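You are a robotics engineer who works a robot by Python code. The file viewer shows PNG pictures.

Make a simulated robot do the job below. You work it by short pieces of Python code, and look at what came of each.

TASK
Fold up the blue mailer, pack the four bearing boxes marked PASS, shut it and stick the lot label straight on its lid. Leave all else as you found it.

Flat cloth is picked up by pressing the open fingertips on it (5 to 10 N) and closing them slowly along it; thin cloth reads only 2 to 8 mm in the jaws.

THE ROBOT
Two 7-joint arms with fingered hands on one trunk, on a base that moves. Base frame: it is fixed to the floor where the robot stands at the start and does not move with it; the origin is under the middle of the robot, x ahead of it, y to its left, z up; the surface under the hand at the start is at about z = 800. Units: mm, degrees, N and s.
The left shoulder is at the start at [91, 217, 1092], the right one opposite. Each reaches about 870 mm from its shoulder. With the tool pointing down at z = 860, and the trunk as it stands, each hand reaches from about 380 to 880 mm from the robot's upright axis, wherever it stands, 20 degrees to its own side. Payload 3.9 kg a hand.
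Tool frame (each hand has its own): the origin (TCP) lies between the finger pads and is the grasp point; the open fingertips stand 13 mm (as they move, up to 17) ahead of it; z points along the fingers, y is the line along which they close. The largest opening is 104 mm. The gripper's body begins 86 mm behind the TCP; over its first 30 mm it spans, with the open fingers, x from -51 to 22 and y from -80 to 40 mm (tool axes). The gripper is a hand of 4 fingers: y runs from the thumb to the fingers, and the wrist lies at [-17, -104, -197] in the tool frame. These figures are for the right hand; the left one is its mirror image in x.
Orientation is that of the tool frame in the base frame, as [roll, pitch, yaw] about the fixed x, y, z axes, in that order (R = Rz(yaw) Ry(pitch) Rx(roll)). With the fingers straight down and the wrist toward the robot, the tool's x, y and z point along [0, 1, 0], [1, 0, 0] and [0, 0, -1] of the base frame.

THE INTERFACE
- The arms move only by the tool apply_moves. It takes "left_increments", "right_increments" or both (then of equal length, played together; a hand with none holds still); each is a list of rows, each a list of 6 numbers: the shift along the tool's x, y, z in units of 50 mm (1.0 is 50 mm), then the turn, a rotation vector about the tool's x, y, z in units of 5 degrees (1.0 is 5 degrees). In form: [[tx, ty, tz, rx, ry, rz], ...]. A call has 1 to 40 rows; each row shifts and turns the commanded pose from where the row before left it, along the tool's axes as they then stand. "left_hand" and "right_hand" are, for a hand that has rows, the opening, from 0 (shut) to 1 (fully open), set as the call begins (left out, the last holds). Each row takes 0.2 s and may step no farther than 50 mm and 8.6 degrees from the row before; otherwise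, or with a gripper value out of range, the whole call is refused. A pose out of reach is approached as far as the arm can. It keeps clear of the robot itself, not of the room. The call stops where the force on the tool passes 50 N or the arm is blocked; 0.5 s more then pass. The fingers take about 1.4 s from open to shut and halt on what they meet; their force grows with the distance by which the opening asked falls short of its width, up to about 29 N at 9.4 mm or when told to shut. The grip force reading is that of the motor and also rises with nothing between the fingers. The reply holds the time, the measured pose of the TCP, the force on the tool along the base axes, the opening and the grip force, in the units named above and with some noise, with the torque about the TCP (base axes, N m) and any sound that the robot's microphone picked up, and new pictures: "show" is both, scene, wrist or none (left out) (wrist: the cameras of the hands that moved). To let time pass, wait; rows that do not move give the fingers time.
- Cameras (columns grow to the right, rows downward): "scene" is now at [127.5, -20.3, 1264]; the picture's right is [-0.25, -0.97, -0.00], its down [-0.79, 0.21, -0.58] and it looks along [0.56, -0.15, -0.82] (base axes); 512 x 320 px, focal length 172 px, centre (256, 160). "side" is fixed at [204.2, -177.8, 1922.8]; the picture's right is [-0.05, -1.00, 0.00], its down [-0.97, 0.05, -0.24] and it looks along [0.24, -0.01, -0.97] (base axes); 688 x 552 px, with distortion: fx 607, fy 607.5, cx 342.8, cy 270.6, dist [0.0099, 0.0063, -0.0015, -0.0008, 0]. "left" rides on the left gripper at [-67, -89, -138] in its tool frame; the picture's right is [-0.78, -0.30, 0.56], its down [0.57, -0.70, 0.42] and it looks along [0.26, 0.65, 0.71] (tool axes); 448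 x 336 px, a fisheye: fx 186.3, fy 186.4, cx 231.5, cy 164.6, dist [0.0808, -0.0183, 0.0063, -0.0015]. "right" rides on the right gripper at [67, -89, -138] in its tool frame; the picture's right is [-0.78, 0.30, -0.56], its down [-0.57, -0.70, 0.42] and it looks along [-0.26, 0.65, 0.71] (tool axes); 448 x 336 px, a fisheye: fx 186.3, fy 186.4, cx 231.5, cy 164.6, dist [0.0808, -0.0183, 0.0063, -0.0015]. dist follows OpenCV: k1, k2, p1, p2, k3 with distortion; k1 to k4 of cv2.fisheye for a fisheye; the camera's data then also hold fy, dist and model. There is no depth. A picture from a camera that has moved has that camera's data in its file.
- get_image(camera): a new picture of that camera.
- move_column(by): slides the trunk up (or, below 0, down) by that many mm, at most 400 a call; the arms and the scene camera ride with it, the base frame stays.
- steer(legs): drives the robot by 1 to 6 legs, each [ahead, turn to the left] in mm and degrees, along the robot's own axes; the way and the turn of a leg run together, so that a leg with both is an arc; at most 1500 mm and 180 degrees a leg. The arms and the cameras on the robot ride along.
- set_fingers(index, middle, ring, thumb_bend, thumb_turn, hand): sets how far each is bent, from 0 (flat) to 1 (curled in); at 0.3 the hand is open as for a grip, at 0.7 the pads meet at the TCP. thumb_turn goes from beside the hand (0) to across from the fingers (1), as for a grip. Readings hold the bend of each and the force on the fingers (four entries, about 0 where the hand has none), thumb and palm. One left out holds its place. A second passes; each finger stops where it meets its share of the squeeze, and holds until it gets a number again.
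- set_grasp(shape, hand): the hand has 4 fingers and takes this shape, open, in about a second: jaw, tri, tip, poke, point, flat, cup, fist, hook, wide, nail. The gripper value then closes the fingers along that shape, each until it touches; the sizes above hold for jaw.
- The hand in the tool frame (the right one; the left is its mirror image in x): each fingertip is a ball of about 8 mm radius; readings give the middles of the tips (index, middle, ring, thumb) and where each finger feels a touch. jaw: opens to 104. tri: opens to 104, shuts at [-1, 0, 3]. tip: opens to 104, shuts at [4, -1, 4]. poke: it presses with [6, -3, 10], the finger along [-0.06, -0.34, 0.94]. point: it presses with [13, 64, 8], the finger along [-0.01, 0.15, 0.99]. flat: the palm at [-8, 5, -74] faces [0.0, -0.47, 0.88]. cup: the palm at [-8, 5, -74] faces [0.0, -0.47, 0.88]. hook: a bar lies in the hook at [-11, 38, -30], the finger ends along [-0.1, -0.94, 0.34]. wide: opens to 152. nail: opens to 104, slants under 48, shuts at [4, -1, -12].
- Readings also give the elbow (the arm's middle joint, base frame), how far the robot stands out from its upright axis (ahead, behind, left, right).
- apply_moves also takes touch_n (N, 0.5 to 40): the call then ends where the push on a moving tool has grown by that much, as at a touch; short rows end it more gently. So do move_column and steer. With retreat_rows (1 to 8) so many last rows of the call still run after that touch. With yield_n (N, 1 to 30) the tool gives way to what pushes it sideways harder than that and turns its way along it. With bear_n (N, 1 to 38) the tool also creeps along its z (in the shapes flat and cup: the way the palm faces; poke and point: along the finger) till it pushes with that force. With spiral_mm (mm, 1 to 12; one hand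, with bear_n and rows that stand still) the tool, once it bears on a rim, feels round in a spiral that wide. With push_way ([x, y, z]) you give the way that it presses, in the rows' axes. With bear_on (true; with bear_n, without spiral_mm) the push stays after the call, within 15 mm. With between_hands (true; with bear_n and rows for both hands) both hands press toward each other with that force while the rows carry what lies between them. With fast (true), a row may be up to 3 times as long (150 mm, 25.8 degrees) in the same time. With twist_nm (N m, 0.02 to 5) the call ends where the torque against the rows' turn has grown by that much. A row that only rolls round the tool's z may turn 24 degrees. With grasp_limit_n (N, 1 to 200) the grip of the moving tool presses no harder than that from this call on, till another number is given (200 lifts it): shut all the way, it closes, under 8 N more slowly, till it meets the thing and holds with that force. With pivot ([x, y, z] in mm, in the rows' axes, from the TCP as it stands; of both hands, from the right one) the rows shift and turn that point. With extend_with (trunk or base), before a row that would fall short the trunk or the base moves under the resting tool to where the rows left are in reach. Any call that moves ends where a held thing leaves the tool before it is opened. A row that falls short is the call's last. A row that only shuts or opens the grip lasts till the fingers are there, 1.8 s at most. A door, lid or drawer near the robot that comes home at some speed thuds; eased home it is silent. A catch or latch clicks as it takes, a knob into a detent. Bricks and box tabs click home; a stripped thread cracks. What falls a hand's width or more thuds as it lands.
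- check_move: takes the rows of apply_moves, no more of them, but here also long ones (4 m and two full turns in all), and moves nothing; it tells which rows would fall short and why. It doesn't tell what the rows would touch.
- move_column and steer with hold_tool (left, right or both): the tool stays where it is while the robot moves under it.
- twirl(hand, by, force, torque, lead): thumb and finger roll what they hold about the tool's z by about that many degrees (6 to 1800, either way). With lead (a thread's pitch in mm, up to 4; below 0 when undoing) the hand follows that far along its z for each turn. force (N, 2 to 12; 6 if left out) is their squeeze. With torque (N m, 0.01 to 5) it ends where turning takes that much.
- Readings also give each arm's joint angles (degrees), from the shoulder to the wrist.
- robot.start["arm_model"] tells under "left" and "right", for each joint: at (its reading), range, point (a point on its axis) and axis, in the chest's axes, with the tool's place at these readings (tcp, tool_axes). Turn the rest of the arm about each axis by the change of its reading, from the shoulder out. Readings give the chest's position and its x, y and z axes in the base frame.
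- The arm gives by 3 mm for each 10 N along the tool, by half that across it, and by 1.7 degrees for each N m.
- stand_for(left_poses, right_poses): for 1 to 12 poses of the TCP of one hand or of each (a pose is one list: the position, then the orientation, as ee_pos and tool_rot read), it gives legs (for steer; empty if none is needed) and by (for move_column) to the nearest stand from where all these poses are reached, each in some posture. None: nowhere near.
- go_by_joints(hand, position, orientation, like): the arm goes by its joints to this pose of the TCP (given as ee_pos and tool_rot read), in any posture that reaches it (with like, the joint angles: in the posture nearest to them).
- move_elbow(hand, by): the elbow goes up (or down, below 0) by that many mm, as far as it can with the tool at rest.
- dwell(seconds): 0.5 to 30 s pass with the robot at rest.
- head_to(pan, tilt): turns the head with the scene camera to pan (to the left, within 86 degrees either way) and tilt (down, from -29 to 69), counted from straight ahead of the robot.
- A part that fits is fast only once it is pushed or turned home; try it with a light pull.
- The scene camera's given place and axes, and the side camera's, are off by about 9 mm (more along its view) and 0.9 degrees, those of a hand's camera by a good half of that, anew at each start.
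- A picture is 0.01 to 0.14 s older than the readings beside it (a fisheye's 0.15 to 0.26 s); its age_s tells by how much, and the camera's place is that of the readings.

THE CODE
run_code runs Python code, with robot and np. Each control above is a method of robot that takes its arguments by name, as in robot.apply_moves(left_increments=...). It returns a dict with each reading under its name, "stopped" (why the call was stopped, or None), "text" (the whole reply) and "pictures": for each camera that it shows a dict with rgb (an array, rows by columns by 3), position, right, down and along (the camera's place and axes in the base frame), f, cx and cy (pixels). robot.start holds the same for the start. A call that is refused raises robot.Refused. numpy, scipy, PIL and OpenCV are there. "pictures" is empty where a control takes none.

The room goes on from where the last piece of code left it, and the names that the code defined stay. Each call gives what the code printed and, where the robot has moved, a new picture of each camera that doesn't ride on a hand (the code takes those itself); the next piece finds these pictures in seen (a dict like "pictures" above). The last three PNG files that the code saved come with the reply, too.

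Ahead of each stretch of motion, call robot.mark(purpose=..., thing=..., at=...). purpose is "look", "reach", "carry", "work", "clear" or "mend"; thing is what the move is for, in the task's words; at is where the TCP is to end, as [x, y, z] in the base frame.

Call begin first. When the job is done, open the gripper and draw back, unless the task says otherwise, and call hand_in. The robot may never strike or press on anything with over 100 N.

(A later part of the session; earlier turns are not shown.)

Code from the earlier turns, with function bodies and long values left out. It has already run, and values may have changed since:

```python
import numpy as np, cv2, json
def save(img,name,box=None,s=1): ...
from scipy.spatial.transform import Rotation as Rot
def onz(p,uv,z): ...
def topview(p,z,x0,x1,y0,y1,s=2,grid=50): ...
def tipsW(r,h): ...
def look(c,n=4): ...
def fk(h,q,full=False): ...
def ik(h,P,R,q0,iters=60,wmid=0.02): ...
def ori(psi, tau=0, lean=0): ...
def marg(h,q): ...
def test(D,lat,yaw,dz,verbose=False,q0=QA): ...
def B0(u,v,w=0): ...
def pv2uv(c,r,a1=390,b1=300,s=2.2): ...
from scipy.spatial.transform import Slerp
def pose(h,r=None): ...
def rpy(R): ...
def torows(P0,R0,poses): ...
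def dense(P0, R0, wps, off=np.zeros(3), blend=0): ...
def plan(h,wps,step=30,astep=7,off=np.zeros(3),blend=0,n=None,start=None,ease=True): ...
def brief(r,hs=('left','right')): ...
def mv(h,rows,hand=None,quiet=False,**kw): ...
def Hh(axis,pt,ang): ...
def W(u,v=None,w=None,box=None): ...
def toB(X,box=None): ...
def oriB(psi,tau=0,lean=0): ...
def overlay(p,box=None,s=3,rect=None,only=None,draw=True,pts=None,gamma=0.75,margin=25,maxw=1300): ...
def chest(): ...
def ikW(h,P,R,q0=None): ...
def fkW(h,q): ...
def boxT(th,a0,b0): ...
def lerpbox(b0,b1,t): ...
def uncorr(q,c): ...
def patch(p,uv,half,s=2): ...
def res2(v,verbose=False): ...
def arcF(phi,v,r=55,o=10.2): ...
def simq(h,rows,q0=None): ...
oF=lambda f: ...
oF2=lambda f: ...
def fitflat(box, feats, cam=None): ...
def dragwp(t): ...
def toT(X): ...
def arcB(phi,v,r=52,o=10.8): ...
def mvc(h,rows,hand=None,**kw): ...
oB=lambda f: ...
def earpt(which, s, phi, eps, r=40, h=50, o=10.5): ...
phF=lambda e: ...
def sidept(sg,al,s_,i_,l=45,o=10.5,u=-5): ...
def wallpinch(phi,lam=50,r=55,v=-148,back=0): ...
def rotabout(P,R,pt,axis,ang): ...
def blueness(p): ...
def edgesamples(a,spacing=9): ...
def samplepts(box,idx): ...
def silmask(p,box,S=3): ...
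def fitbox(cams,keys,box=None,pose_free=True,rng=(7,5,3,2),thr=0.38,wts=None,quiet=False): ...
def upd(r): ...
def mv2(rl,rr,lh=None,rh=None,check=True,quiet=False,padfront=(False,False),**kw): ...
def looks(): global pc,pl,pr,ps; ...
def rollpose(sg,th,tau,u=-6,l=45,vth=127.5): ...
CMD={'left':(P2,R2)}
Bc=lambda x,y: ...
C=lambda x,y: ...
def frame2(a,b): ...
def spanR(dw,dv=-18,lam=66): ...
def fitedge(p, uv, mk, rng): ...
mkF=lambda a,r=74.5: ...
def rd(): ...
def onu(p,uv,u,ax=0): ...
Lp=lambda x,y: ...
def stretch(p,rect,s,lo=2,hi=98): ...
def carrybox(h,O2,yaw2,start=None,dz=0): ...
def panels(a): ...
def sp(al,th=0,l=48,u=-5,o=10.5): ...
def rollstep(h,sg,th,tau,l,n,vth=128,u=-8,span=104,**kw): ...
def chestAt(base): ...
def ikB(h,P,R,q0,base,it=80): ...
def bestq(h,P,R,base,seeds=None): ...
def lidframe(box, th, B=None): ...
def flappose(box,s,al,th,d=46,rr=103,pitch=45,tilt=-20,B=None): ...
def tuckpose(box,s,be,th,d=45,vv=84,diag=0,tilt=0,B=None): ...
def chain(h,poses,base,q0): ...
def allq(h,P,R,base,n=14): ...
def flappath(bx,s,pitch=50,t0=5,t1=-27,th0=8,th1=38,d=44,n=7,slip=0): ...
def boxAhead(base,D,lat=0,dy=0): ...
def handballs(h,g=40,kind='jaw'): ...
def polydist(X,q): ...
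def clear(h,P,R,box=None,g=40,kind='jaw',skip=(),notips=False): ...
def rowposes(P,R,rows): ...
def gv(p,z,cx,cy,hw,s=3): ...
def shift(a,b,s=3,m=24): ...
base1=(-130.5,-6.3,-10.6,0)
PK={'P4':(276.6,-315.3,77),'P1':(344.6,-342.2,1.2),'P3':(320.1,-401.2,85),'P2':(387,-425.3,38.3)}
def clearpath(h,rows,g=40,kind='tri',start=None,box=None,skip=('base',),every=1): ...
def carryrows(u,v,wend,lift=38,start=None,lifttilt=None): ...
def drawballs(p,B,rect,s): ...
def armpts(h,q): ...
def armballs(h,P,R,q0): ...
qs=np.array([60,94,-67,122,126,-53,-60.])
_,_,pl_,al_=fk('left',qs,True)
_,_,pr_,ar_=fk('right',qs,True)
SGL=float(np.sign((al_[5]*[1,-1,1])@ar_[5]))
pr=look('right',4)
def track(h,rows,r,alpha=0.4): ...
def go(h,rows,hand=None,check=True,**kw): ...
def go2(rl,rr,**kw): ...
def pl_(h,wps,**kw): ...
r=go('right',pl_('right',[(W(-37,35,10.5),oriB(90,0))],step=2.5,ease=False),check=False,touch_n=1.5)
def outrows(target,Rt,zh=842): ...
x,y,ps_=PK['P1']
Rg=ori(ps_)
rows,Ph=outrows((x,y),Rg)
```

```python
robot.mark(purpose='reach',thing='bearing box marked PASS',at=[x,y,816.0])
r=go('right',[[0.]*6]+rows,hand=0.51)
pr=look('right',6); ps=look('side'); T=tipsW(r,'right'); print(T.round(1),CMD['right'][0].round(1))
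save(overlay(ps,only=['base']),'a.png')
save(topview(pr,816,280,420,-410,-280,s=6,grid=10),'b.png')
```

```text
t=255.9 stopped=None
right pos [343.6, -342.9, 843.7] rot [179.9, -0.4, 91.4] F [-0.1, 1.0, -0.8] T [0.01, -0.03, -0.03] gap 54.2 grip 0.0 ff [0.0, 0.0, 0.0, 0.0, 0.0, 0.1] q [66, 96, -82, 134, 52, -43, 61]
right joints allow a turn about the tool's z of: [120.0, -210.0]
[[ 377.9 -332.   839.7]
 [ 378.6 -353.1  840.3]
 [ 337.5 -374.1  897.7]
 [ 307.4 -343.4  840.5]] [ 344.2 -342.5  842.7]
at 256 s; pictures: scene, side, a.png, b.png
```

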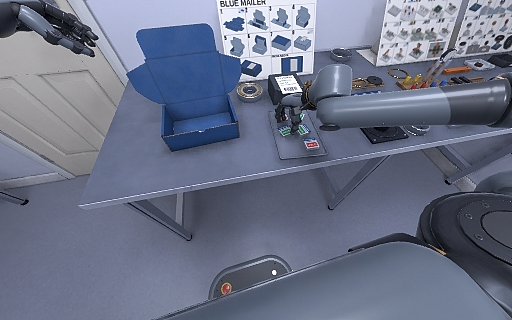

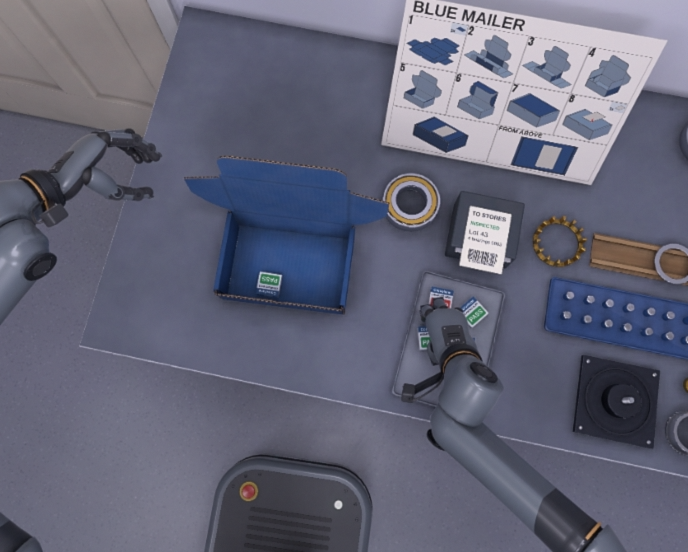

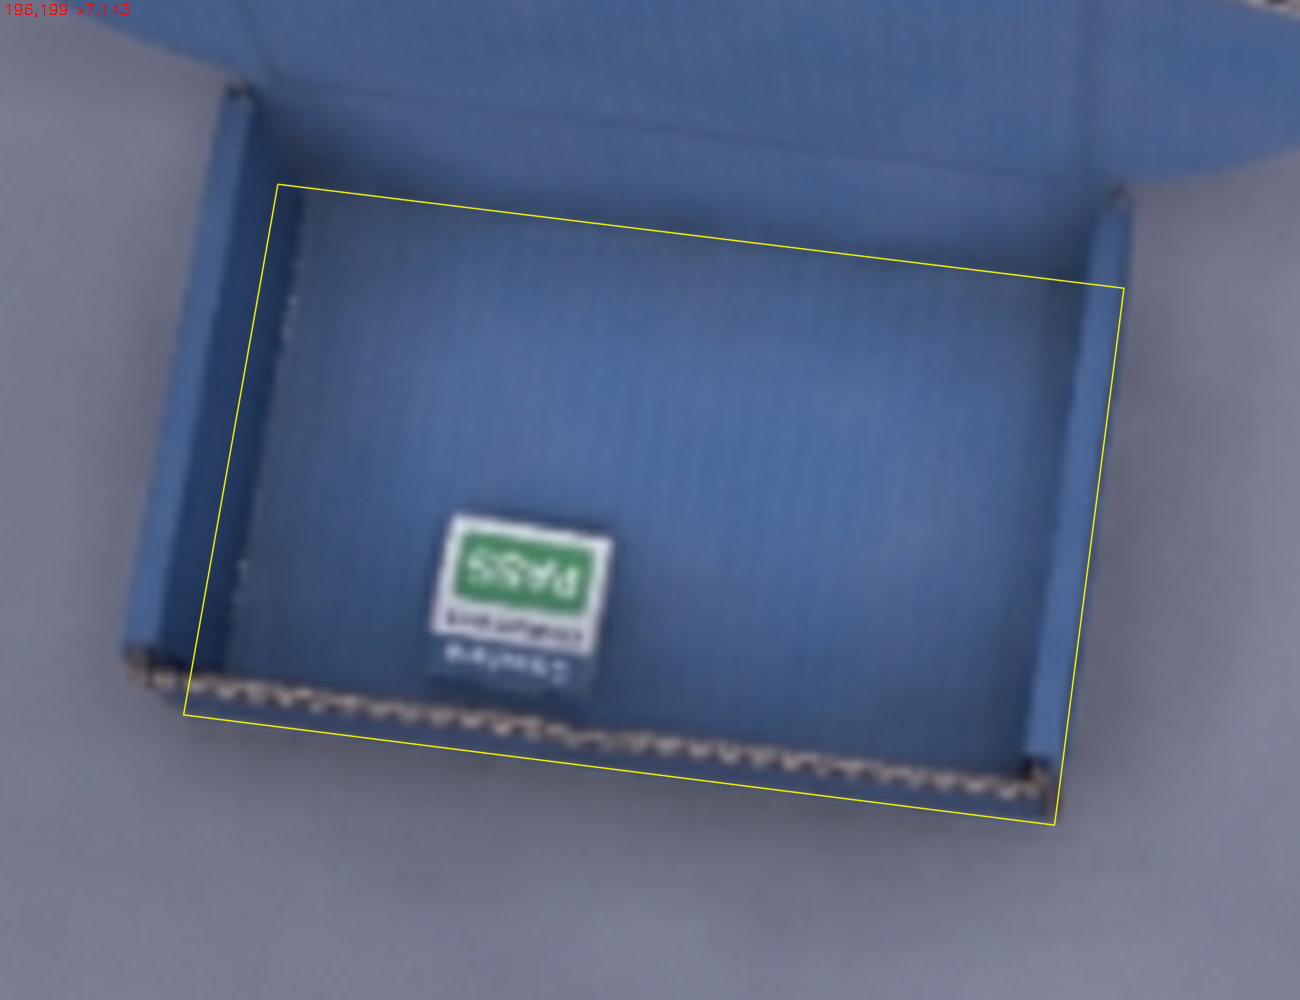

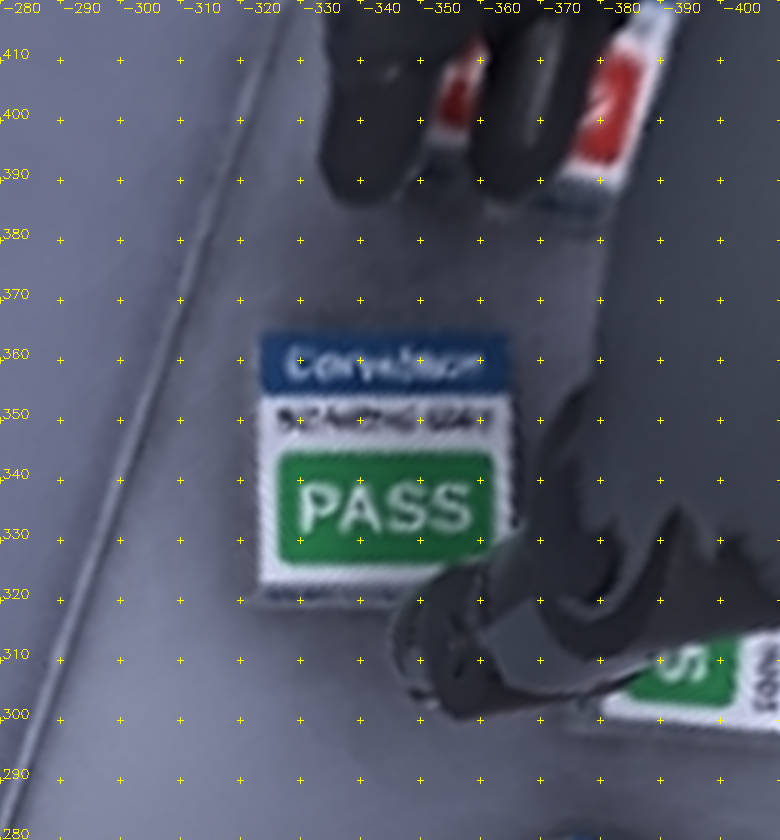

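```python
Pg=np.array([344.6,-342.8,815.8]); Rg=ori(0.8)
r=go('right',pl_('right',[(Pg,Rg)],step=6,ease=False),check=False,touch_n=3)
if r['stopped'] is None:
    r=go('right',[[0.]*6],hand=0.0,check=False,grasp_limit_n=9)
for px in ((455,515),(612,538),(432,632),(592,655)):
    print(toB(onz(ps,(196+px[0]/7.143,199+px[1]/7.143),816.5)).round(1))
rows=carryrows(-37,-33,19,start=CMD['right']); clearpath('right',rows,g=40,start=CMD['right'])
```

```text
t=257.7 stopped=stopped in row 5 (right hand): the force on the tool changed by as much as was asked; the commanded pose now lies on the row's line, as far along as the tool got
right pos [345.3, -342.1, 816.4] rot [179.8, -0.3, 90.8] F [-0.4, 0.3, 1.1] T [0.0, 0.04, -0.01] gap 53.9 grip 0.0 ff [0.0, 0.0, 0.0, 0.0, 0.7, 0.0] q [62, 94, -83, 132, 46, -42, 65]
right_touch: [None, None, None, [4.3, -39.7, 13.7]]
right joints allow a turn about the tool's z of: [120.0, -220.0]
stopped in row 5 (right hand): the force on the tool changed by as much as was asked; the commanded pose now lies on the row's line, as far along as the tool got
[[-14.5  50.9  14.2]]
[[-15.5   8.9  14.2]]
[[-46.4  51.8  14.2]]
[[-47.2   9.3  14.2]]
0:(126, 'oR')/(201, 'oR') 1:(126, 'oR')/(212, 'oR') 2:(121, 'sR')/(223, 'oR') 3:(106, 'sR')/(220, 'oR') 4:(92, 'oR')/(216, 'oR') 5:(79, 'oR')/(211, 'dR') 6:(68, 'oR')/(197, 'dR') 7:(57, 'sR')/(182, 'dR') 8:(48, 'sR')/(168, 'dR') 9:(40, 'oR')/(153, 'dR') 10:(36, 'sR')/(138, 'dR') 11:(36, 'sR')/(124, 'dR') 12:(38, 'sR')/(111, 'dR') 13:(38, 'sR')/(100, 'tuck') 14:(39, 'iR')/(88, 'tuck') 15:(34, 'F')/(69, 'tuck') 16:(20, 'F')/(61, 'tuck') 17:(18, 'F')/(56, 'dR') 18:(16, 'F')/(51, 'dR') 19:(15, 'F')/(47, 'dR')
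at 258 s; pictures: scene, side
```

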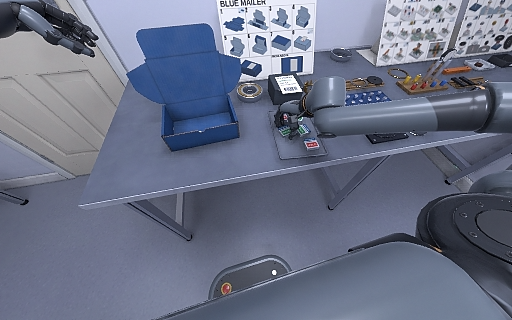

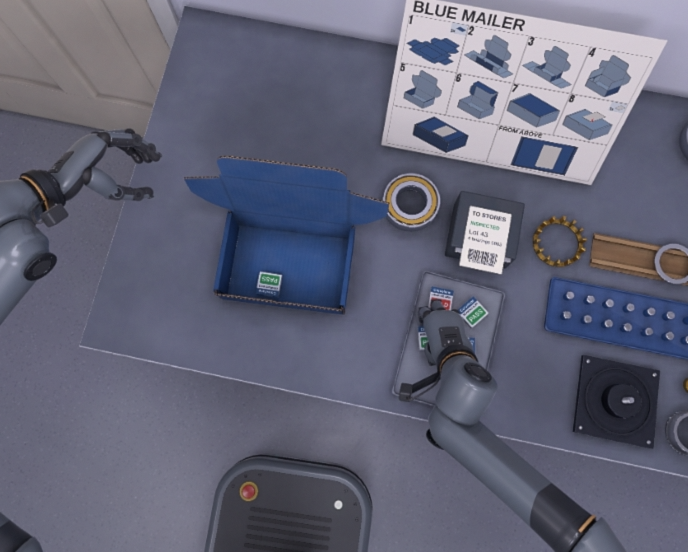

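```python
P,R=CMD['right']
r=go('right',torows(P,R,[(P+np.array([0,0,1.0]),R)]),hand=0.0,check=False,grasp_limit_n=9)
if r['right_finger_gap']<30 or r['right_finger_gap']>50 or r['right_finger forces'][4]<1:
    r=go('right',[[0.]*6],hand=0.0,check=False)
if 30<r['right_finger_gap']<44 and r['right_finger forces'][4]>1:
    robot.mark(purpose='carry',thing='bearing box marked PASS',at=[float(x) for x in W(-37,-34.5,15)])
    r=go('right',carryrows(-37,-34.5,21,start=CMD['right'])); print(toB(pose('right')[0]).round(1))
    if r['stopped'] is None:
        r=go('right',pl_('right',[(W(-37,-34.5,11.5),oriB(90,0))],step=2.5,ease=False),check=False,touch_n=1.5); print(toB(pose('right')[0]).round(1))
pr=look('right',4)
save(overlay(pr,rect=(0,0,448,336),s=2.8,draw=False),'a.png')
```

```text
t=258.4 stopped=None
right pos [345.7, -342.0, 817.8] rot [179.8, -0.3, 90.8] F [0.6, 0.0, -0.7] T [-0.02, 0.0, 0.01] gap 41.8 grip 0.1 ff [0.3, 0.2, 0.0, 0.0, 0.4, 0.0] q [62, 94, -83, 132, 46, -42, 65]
right_touch: [None, [-10.6, 19.6, 3.9], None, [0.2, -20.5, 3.6]]
right joints allow a turn about the tool's z of: [120.0, -220.0]
t=259.1 stopped=None
right pos [345.7, -342.2, 817.6] rot [179.8, -0.3, 90.8] F [-0.4, 0.5, 0.4] T [0.05, -0.01, -0.02] gap 39.1 grip 9.1 ff [3.9, 3.4, 0.0, 0.0, 7.3, 0.1] q [62, 94, -83, 132, 46, -42, 65]
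left_mean force: [-0.27, -0.07, -0.07]
right_mean force: [0.02, -0.15, 0.11]
right_touch: [[9.2, 21.2, 4.6], [-10.4, 20.7, 2.8], None, [-0.7, -21.2, 2.4]]
right joints allow a turn about the tool's z of: [120.0, -220.0]
t=263.5 stopped=None
right pos [447.9, -111.9, 822.1] rot [180.0, -0.3, 169.6] F [0.3, 0.5, -0.5] T [-0.01, 0.02, -0.01] gap 37.8 grip 9.0 ff [3.8, 3.9, 0.0, 0.0, 7.7, 0.0] q [76, 45, -72, 89, 110, -56, -40]
right_touch: [[9.1, 19.7, 3.9], [-10.5, 19.9, 4.0], None, [0.4, -21.6, 3.1]]
right joints allow a turn about the tool's z of: [200.0, -70.0]
[-36.7 -33.7  19.8]
t=265.0 stopped=stopped in row 4 (right hand): the force on the tool changed by as much as was asked; the commanded pose now lies on the row's line, as far along as the tool got
right pos [446.8, -111.5, 816.3] rot [180.0, -0.2, 169.6] F [0.0, 0.1, -0.2] T [0.01, 0.03, -0.02] gap 37.8 grip 8.4 ff [4.1, 4.1, 0.0, 0.1, 7.9, 0.0] q [76, 45, -72, 89, 109, -55, -40]
right_touch: [[9.7, 20.5, 4.2], [-11.0, 19.7, 4.8], None, [-0.1, -22.4, 2.5]]
right joints allow a turn about the tool's z of: [200.0, -70.0]
stopped in row 4 (right hand): the force on the tool changed by as much as was asked; the commanded pose now lies on the row's line, as far along as the tool got
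[-37.9 -33.5  14. ]
at 265 s; pictures: scene, side, a.png
```

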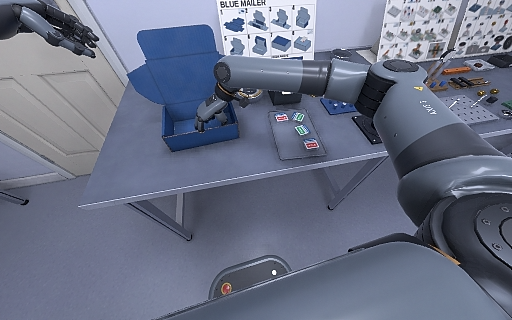

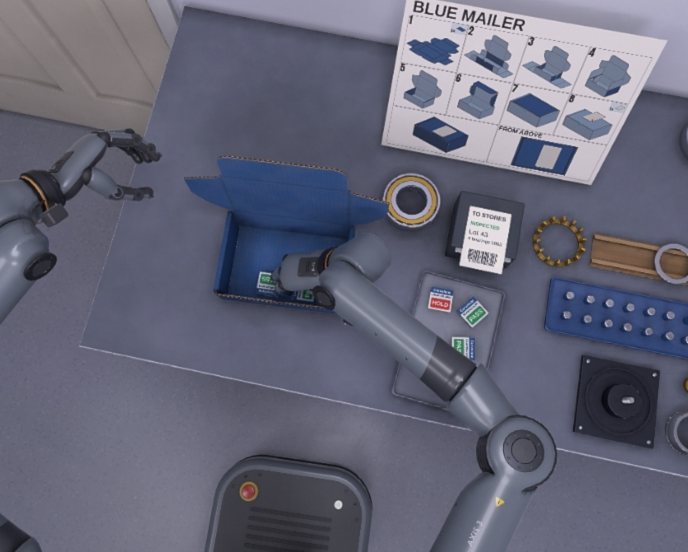

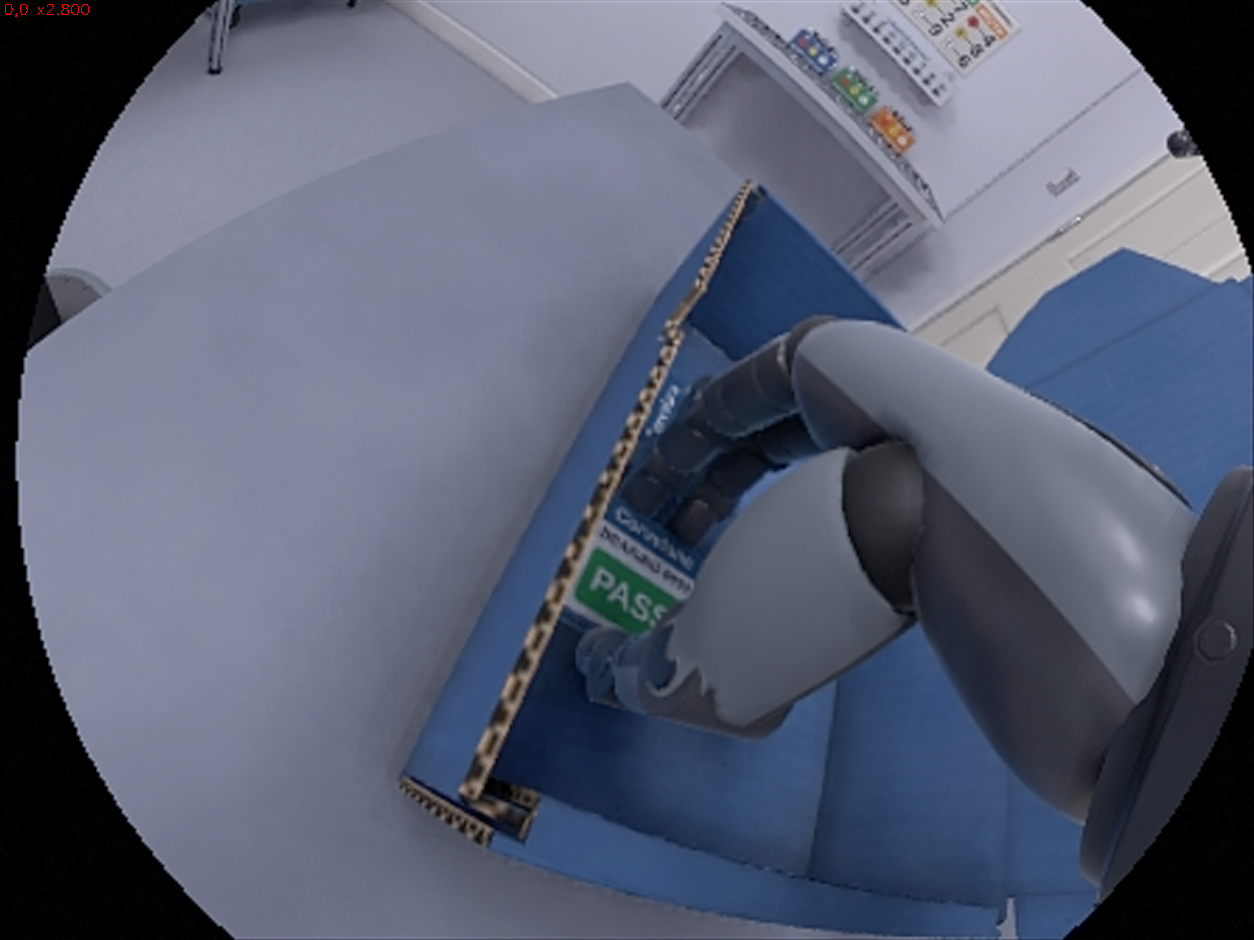

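```python
x,y,ps_=PK['P3']; Rg=ori(ps_,0,-6); rows,Ph=outrows((x,y),Rg); clearpath('right',rows,g=50,start=CMD['right'],every=2)
robot.mark(purpose='reach',thing='bearing box marked PASS',at=[x,y,817.0])
r=go('right',[[0.]*6]+rows,hand=0.48)
pr=look('right',6); ps=look('side'); T=tipsW(r,'right'); print(T.round(1),CMD['right'][0].round(1))
save(overlay(ps,only=['base']),'a.png')
save(topview(pr,816,270,410,-470,-340,s=6,grid=10),'b.png')
```

```text
0:(14, 'F')/(47, 'dR') 2:(17, 'F')/(55, 'dR') 4:(33, 'F')/(67, 'tuck') 6:(37, 'sR')/(104, 'tuck') 8:(32, 'sR')/(127, 'dR') 10:(66, 'oR')/(169, 'dR') 12:(112, 'oR')/(221, 'dR') 14:(157, 'oR')/(271, 'dR') 16:(159, 'oR')/(274, 'dR')
t=269.9 stopped=None
right pos [317.8, -401.5, 844.2] rot [-179.8, 6.0, 174.6] F [0.7, -0.1, -0.5] T [0.01, 0.01, 0.01] gap 49.9 grip 0.1 ff [0.1, 0.0, 0.0, 0.0, 0.0, 0.1] q [59, 90, -62, 104, 132, -66, -80]
right joints allow a turn about the tool's z of: [50.0, -130.0]
[[ 311.6 -368.1  838.8]
 [ 331.9 -370.   840.8]
 [ 341.1 -410.8  900.3]
 [ 314.7 -435.5  840.9]] [ 319.2 -401.3  842.9]
at 270 s; pictures: scene, side, a.png, b.png
```

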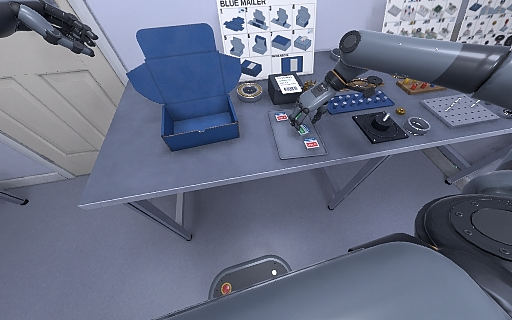

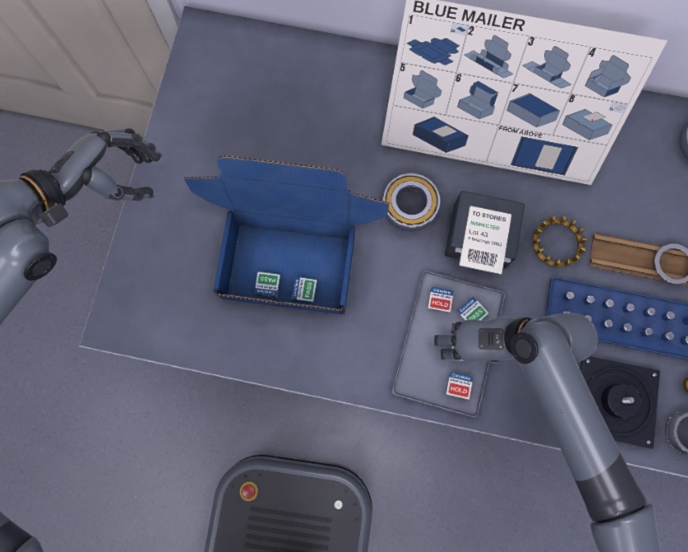

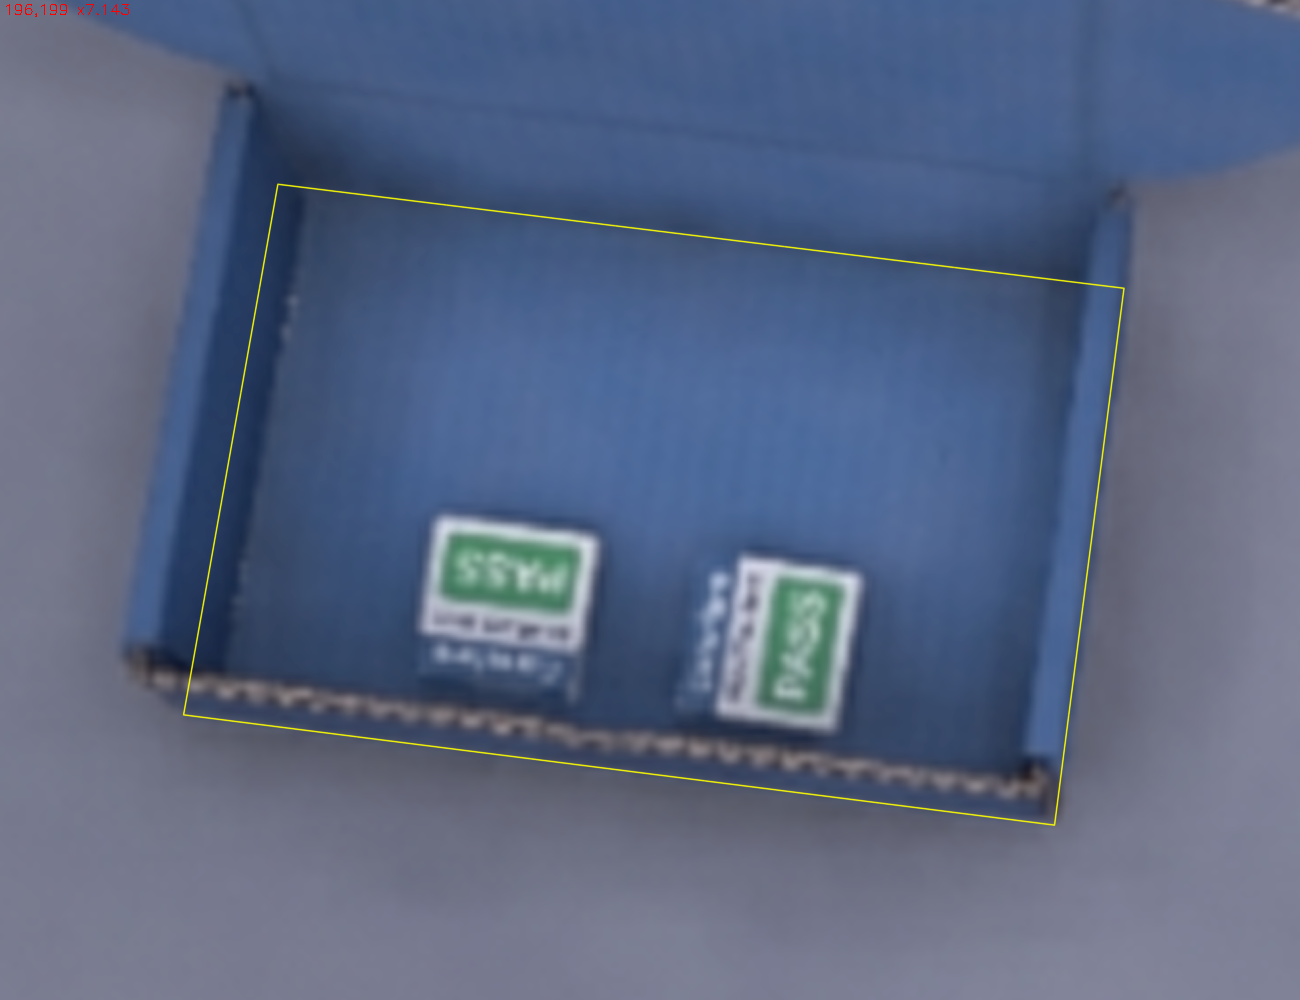

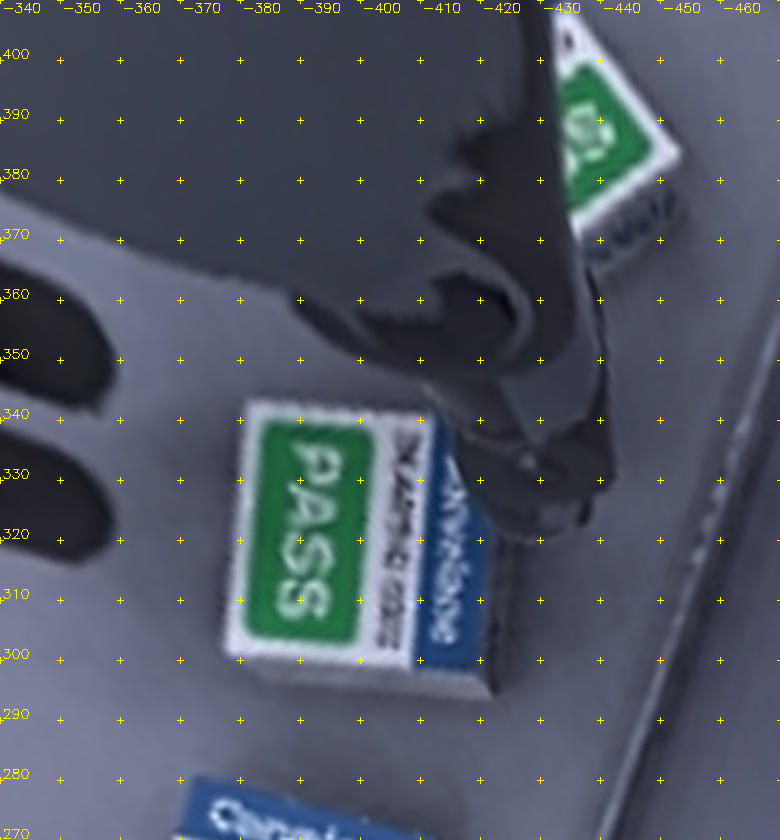

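```python
def carryrows(u,v,wend,lift=38,start=None,lean=0,first=None):
    P,R=start or CMD['right']; Rp=oriB(90,0,lean)
    Rm=Slerp([0,1],Rot.from_matrix([R,Rp]))(0.85).as_matrix()
    return plan('right',(first or [(P+np.array([0,0,lift*1.6]),R)])+[(W(-25,-150,125),Rm),(W(u-12,v-4,122),Rp),(W(u-2,v,55),Rp),(W(u,v,wend),Rp)],step=32,blend=28,start=(P,R))
def grab(Pg,Rg):
    r=go('right',pl_('right',[(Pg,Rg)],step=6,ease=False),check=False,touch_n=3)
    if pose('right')[0][2]>Pg[2]+2.5: print('stopped high'); return None
    r=go('right',[[0.]*6],hand=0.0,check=False,grasp_limit_n=9)
    if r['right_finger forces'][4]<2.5: r=go('right',[[0.]*6],hand=0.0,check=False)
    return r if 30<r['right_finger_gap']<44 and r['right_finger forces'][4]>1 else None
r=grab(np.array([320.6,-400.0,816.8]),Rg)
if r is not None:
    rows=carryrows(10.5,34,21,lean=-6); clearpath('right',rows,g=40,start=CMD['right'])
pr=look('right',4); save(overlay(pr,rect=(120,90,340,300),s=5,draw=False),'a.png')
```

```text
t=271.8 stopped=stopped in row 5 (right hand): the force on the tool changed by as much as was asked; the commanded pose now lies on the row's line, as far along as the tool got
right pos [321.4, -401.1, 818.2] rot [-180.0, 5.9, 175.2] F [0.1, -0.7, 1.2] T [0.0, -0.01, 0.03] gap 49.9 grip 0.1 ff [0.8, 0.0, 0.1, 0.1, 0.0, 0.0] q [57, 88, -63, 102, 130, -65, -82]
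right_touch: [[13.7, 34.3, 12.7], None, None, None]
right joints allow a turn about the tool's z of: [50.0, -130.0]
stopped in row 5 (right hand): the force on the tool changed by as much as was asked; the commanded pose now lies on the row's line, as far along as the tool got
t=272.9 stopped=None
right pos [321.6, -401.1, 818.0] rot [-180.0, 5.9, 175.2] F [-1.0, 0.0, -0.1] T [-0.02, 0.01, 0.0] gap 39.4 grip 8.8 ff [3.4, 3.2, 0.0, 0.1, 5.9, 0.0] q [57, 88, -63, 102, 130, -65, -82]
left_mean force: [0.02, -0.3, 0.17]
right_mean force: [0.4, 0.1, 0.79]
right_touch: [[10.4, 22.0, 6.5], [-11.7, 20.0, 3.3], None, [-0.2, -21.8, 3.0]]
right joints allow a turn about the tool's z of: [50.0, -130.0]
0:(160, 'oR')/(272, 'dR') 1:(160, 'oR')/(272, 'dR') 2:(152, 'oR')/(262, 'dR') 3:(127, 'oR')/(236, 'dR') 4:(105, 'oR')/(210, 'dR') 5:(85, 'oR')/(185, 'dR') 6:(66, 'oR')/(161, 'dR') 7:(47, 'oR')/(140, 'dR') 8:(36, 'oR')/(123, 'dR') 9:(37, 'iR')/(110, 'dR') 10:(39, 'sR')/(94, 'tuck') 11:(40, 'iR')/(77, 'tuck') 12:(51, 'lid')/(61, 'tuck') 13:(46, 'lid')/(46, 'tuck') 14:(41, 'lid')/(37, 'tuck') 15:(34, 'lid')/(29, 'tuck') 16:(17, 'sL')/(24, 'tuck') 17:(10, 'iL')/(21, 'tuck') 18:(10, 'iL')/(20, 'lid')
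at 273 s; pictures: scene, side, a.png
```

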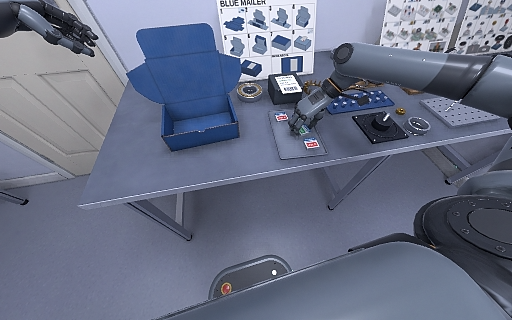

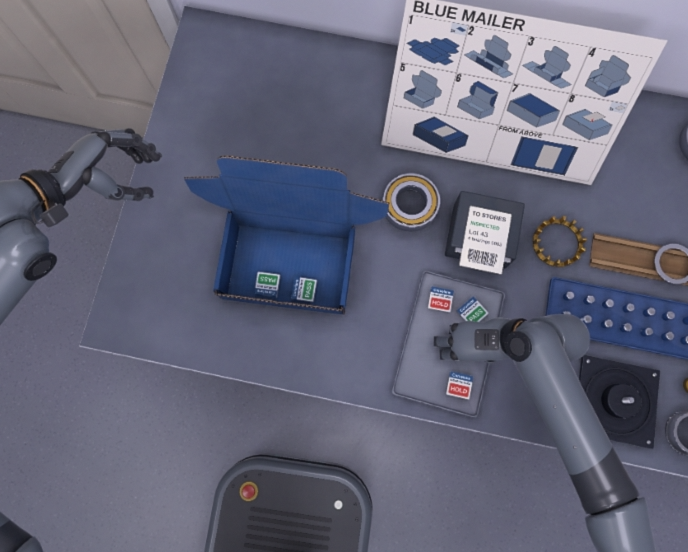

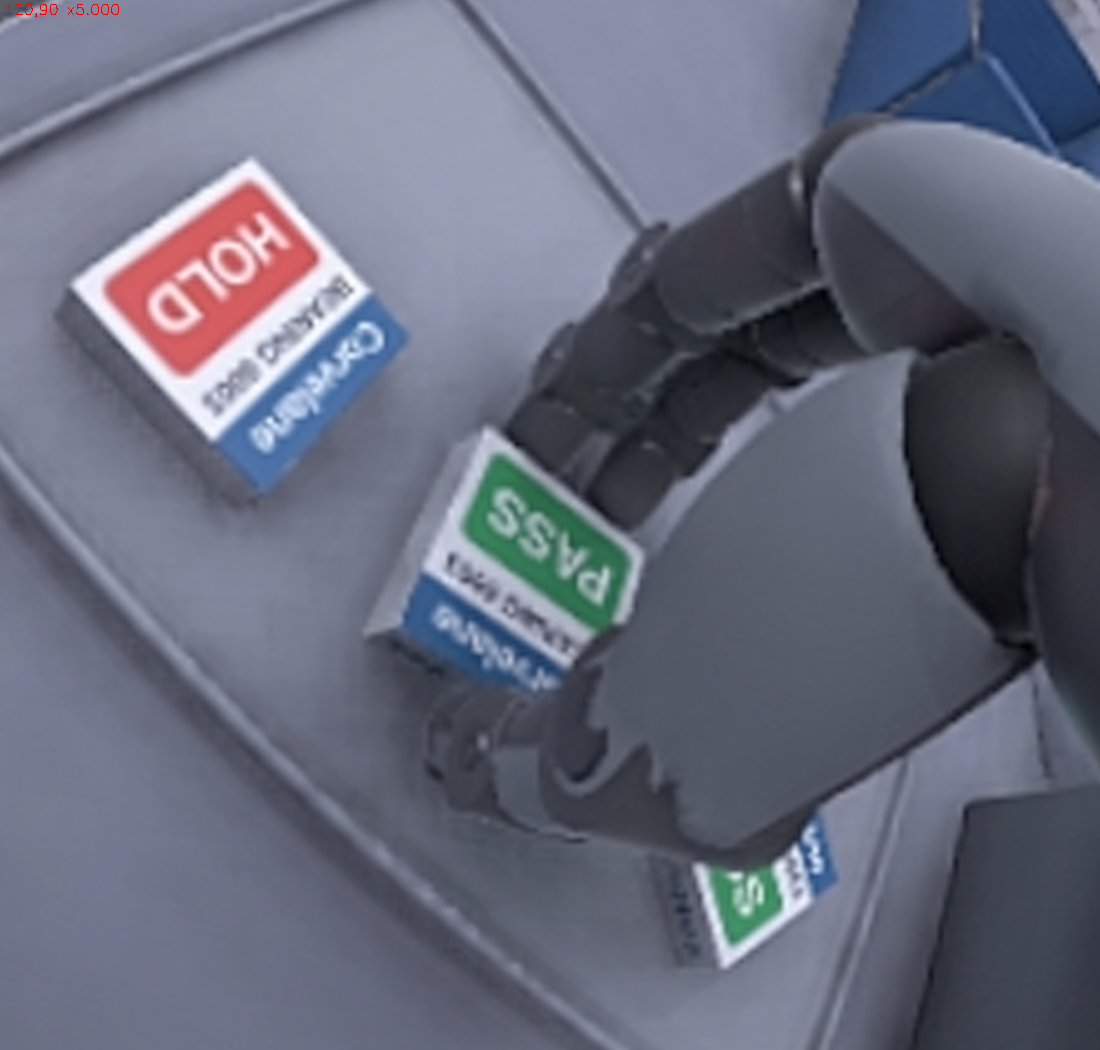

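```python
robot.mark(purpose='carry',thing='bearing box marked PASS',at=[float(x) for x in W(12,35.5,15)])
r=go('right',carryrows(12,35.5,21,lean=-6)); print(toB(pose('right')[0]).round(1))
if r['stopped'] is None:
    r=go('right',pl_('right',[(W(12,35.5,11.5),oriB(90,0,-6))],step=2.5,ease=False),check=False,touch_n=1.5); print(toB(pose('right')[0]).round(1))
LAB=np.array([[462.4,-396.2,876.5],[442.1,-470,876.5],[553,-500.2,876.5],[572.4,-425.2,876.5]])
def labclear(P,R,g=50):
    B=handballs('right',g,'tri'); X=P+B[:,:3]@R.T; d=polydist(X,LAB)-B[:,3]; i=d.argmin(); return round(float(d[i]),1),B[i,:3].round().tolist()
x,y,ps_=PK['P2']
for psi in (38.3,128.3):
    Rg=ori(psi,0,-6)
    for off in (0,-4):
        Pg=np.array([x,y,818.])+ori(psi)[:,0]*off
        print(psi,off,[labclear(Pg+np.array([0,0,dz]),Rg) for dz in (0,15,25,45)])
    print(chain('right',[(np.array([x-20,y+20,880.]),ori(80+(psi-80)*0.7,0,-6)),(np.array([x,y,845.]),Rg),(np.array([x,y,818.]),Rg)],base1,np.array([59,90,-62,104,132,-66,-80.])))
pr=look('right',4); save(overlay(pr,rect=(0,0,448,336),s=2.8,draw=False),'a.png')
```

```text
t=277.1 stopped=None
right pos [506.0, -51.0, 822.7] rot [180.0, 6.0, 170.1] F [-0.3, -0.4, 0.3] T [0.03, -0.04, 0.01] gap 38.2 grip 8.9 ff [3.7, 3.7, 0.0, 0.0, 7.5, 0.1] q [81, 31, -73, 74, 105, -54, -42]
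right_touch: [[9.3, 20.5, 3.6], [-11.3, 20.3, 5.2], None, [-0.3, -21.7, 3.2]]
right joints allow a turn about the tool's z of: [170.0, -30.0]
[ 9.6 36.6 20.4]
t=278.4 stopped=stopped in row 4 (right hand): the force on the tool changed by as much as was asked; the commanded pose now lies on the row's line, as far along as the tool got
right pos [508.3, -51.4, 818.2] rot [180.0, 6.1, 170.1] F [-0.7, -0.2, 0.9] T [-0.02, -0.06, -0.02] gap 38.0 grip 9.6 ff [3.9, 4.3, 0.1, 0.0, 8.1, 0.0] q [81, 31, -73, 73, 105, -54, -42]
right_touch: [[9.2, 19.4, 2.9], [-11.0, 19.3, 5.1], None, [-0.1, -22.3, 2.9]]
right joints allow a turn about the tool's z of: [170.0, -30.0]
stopped in row 4 (right hand): the force on the tool changed by as much as was asked; the commanded pose now lies on the row's line, as far along as the tool got
[11.9 36.6 15.9]
38.3 0 [(11.1, [-35.0, 33.0, -59.0]), (9.7, [-35.0, 34.0, -45.0]), (7.7, [-35.0, 35.0, -30.0]), (16.4, [-35.0, 35.0, -30.0])]
38.3 -4 [(7.9, [-35.0, 33.0, -59.0]), (6.6, [-35.0, 34.0, -45.0]), (4.5, [-35.0, 35.0, -30.0]), (14.3, [-35.0, 35.0, -30.0])]
([(35, 0), (36, 0), (37, 0)], array([ 34.,  81., -37., 107.,  91., -50., -22.]))
128.3 0 [(19.1, [0.0, -46.0, -58.0]), (17.0, [0.0, -50.0, -40.0]), (17.5, [0.0, -50.0, -40.0]), (23.5, [0.0, -41.0, -19.0])]
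128.3 -4 [(16.5, [0.0, -46.0, -58.0]), (14.3, [0.0, -50.0, -40.0]), (14.8, [0.0, -50.0, -40.0]), (21.2, [0.0, -41.0, -19.0])]
([(17, 0), (9, 0), (11, 0)], array([  69.,   57.,  -63.,   58.,  120., -104., -122.]))
at 278 s; pictures: scene, side, a.png
```

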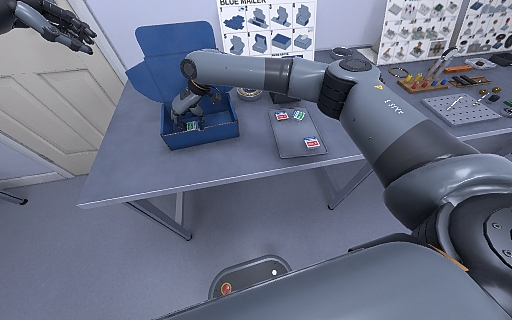

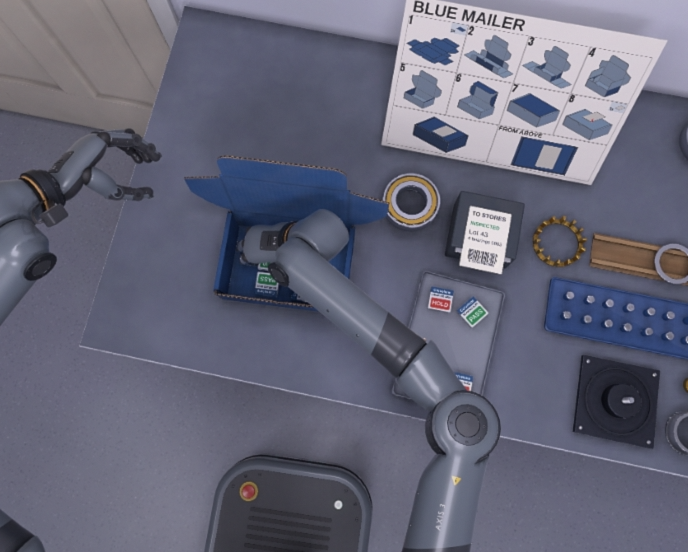

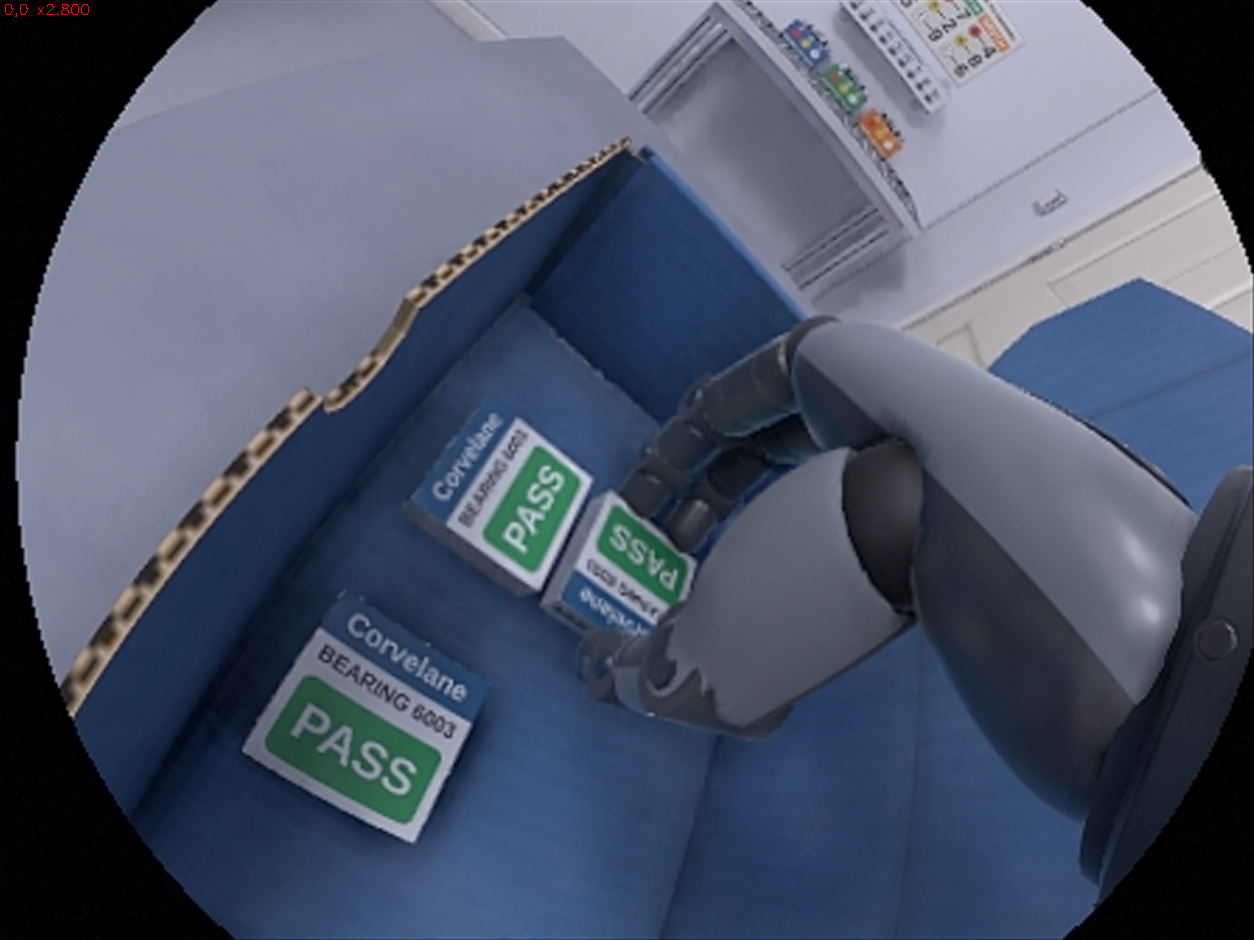

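```python
x,y,ps_=PK['P2']; Rg=ori(128.3,0,-6)
P,R=CMD['right']; b=toB(P); Ph=np.array([x-1.5,y+0.5,843.])
rows=[[0.]*6]*2+pl_('right',[(W(b[0]-2,b[1],60),R),(W(b[0]-14,b[1]-3,120),R),(W(-45,-150,122),oriB(98,0,-6)),(Ph+np.array([-16,8,50.]),Rg),(Ph,Rg)],step=34,blend=26)
clearpath('right',rows,g=50,start=CMD['right'],every=2); print([labclear(p,r_)[0] for p,r_ in rowposes(P,R,rows)[-8:]])
robot.mark(purpose='reach',thing='bearing box marked PASS',at=[x,y,818.0])
r=go('right',rows,hand=0.48)
pr=look('right',6); ps=look('side'); T=tipsW(r,'right'); print(T.round(1),CMD['right'][0].round(1))
save(overlay(pr,rect=(0,0,448,336),s=2.8,draw=False),'a.png')
save(topview(pr,816.5,330,460,-490,-350,s=6,grid=10),'b.png')
```

```text
0:(6, 'iL')/(18, 'lid') 2:(6, 'iL')/(19, 'tuck') 4:(29, 'sL')/(27, 'tuck') 6:(52, 'lid')/(46, 'tuck') 8:(36, 'iR')/(82, 'tuck') 10:(35, 'sR')/(116, 'dR') 12:(48, 'sR')/(133, 'dR') 14:(100, 'oR')/(162, 'dR') 16:(156, 'sR')/(200, 'dR') 18:(174, 'oR')/(205, 'dR') 19:(175, 'oR')/(200, 'dR')
[105.3, 82.0, 65.3, 58.3, 53.6, 40.4, 25.7, 19.0]
t=283.6 stopped=None
right pos [381.6, -423.5, 843.7] rot [-179.8, 5.8, -142.2] F [0.5, -0.4, 0.0] T [0.0, 0.01, 0.01] gap 50.1 grip 0.0 ff [0.1, 0.0, 0.1, 0.0, 0.1, 0.0] q [68, 60, -58, 65, 121, -106, -117]
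right joints allow a turn about the tool's z of: [110.0, -70.0]
[[ 354.8 -404.1  839.1]
 [ 369.9 -390.   840.7]
 [ 405.1 -413.7  900.4]
 [ 402.1 -450.2  840.4]] [ 383.9 -424.3  843.3]
at 284 s; pictures: scene, side, a.png, b.png
```

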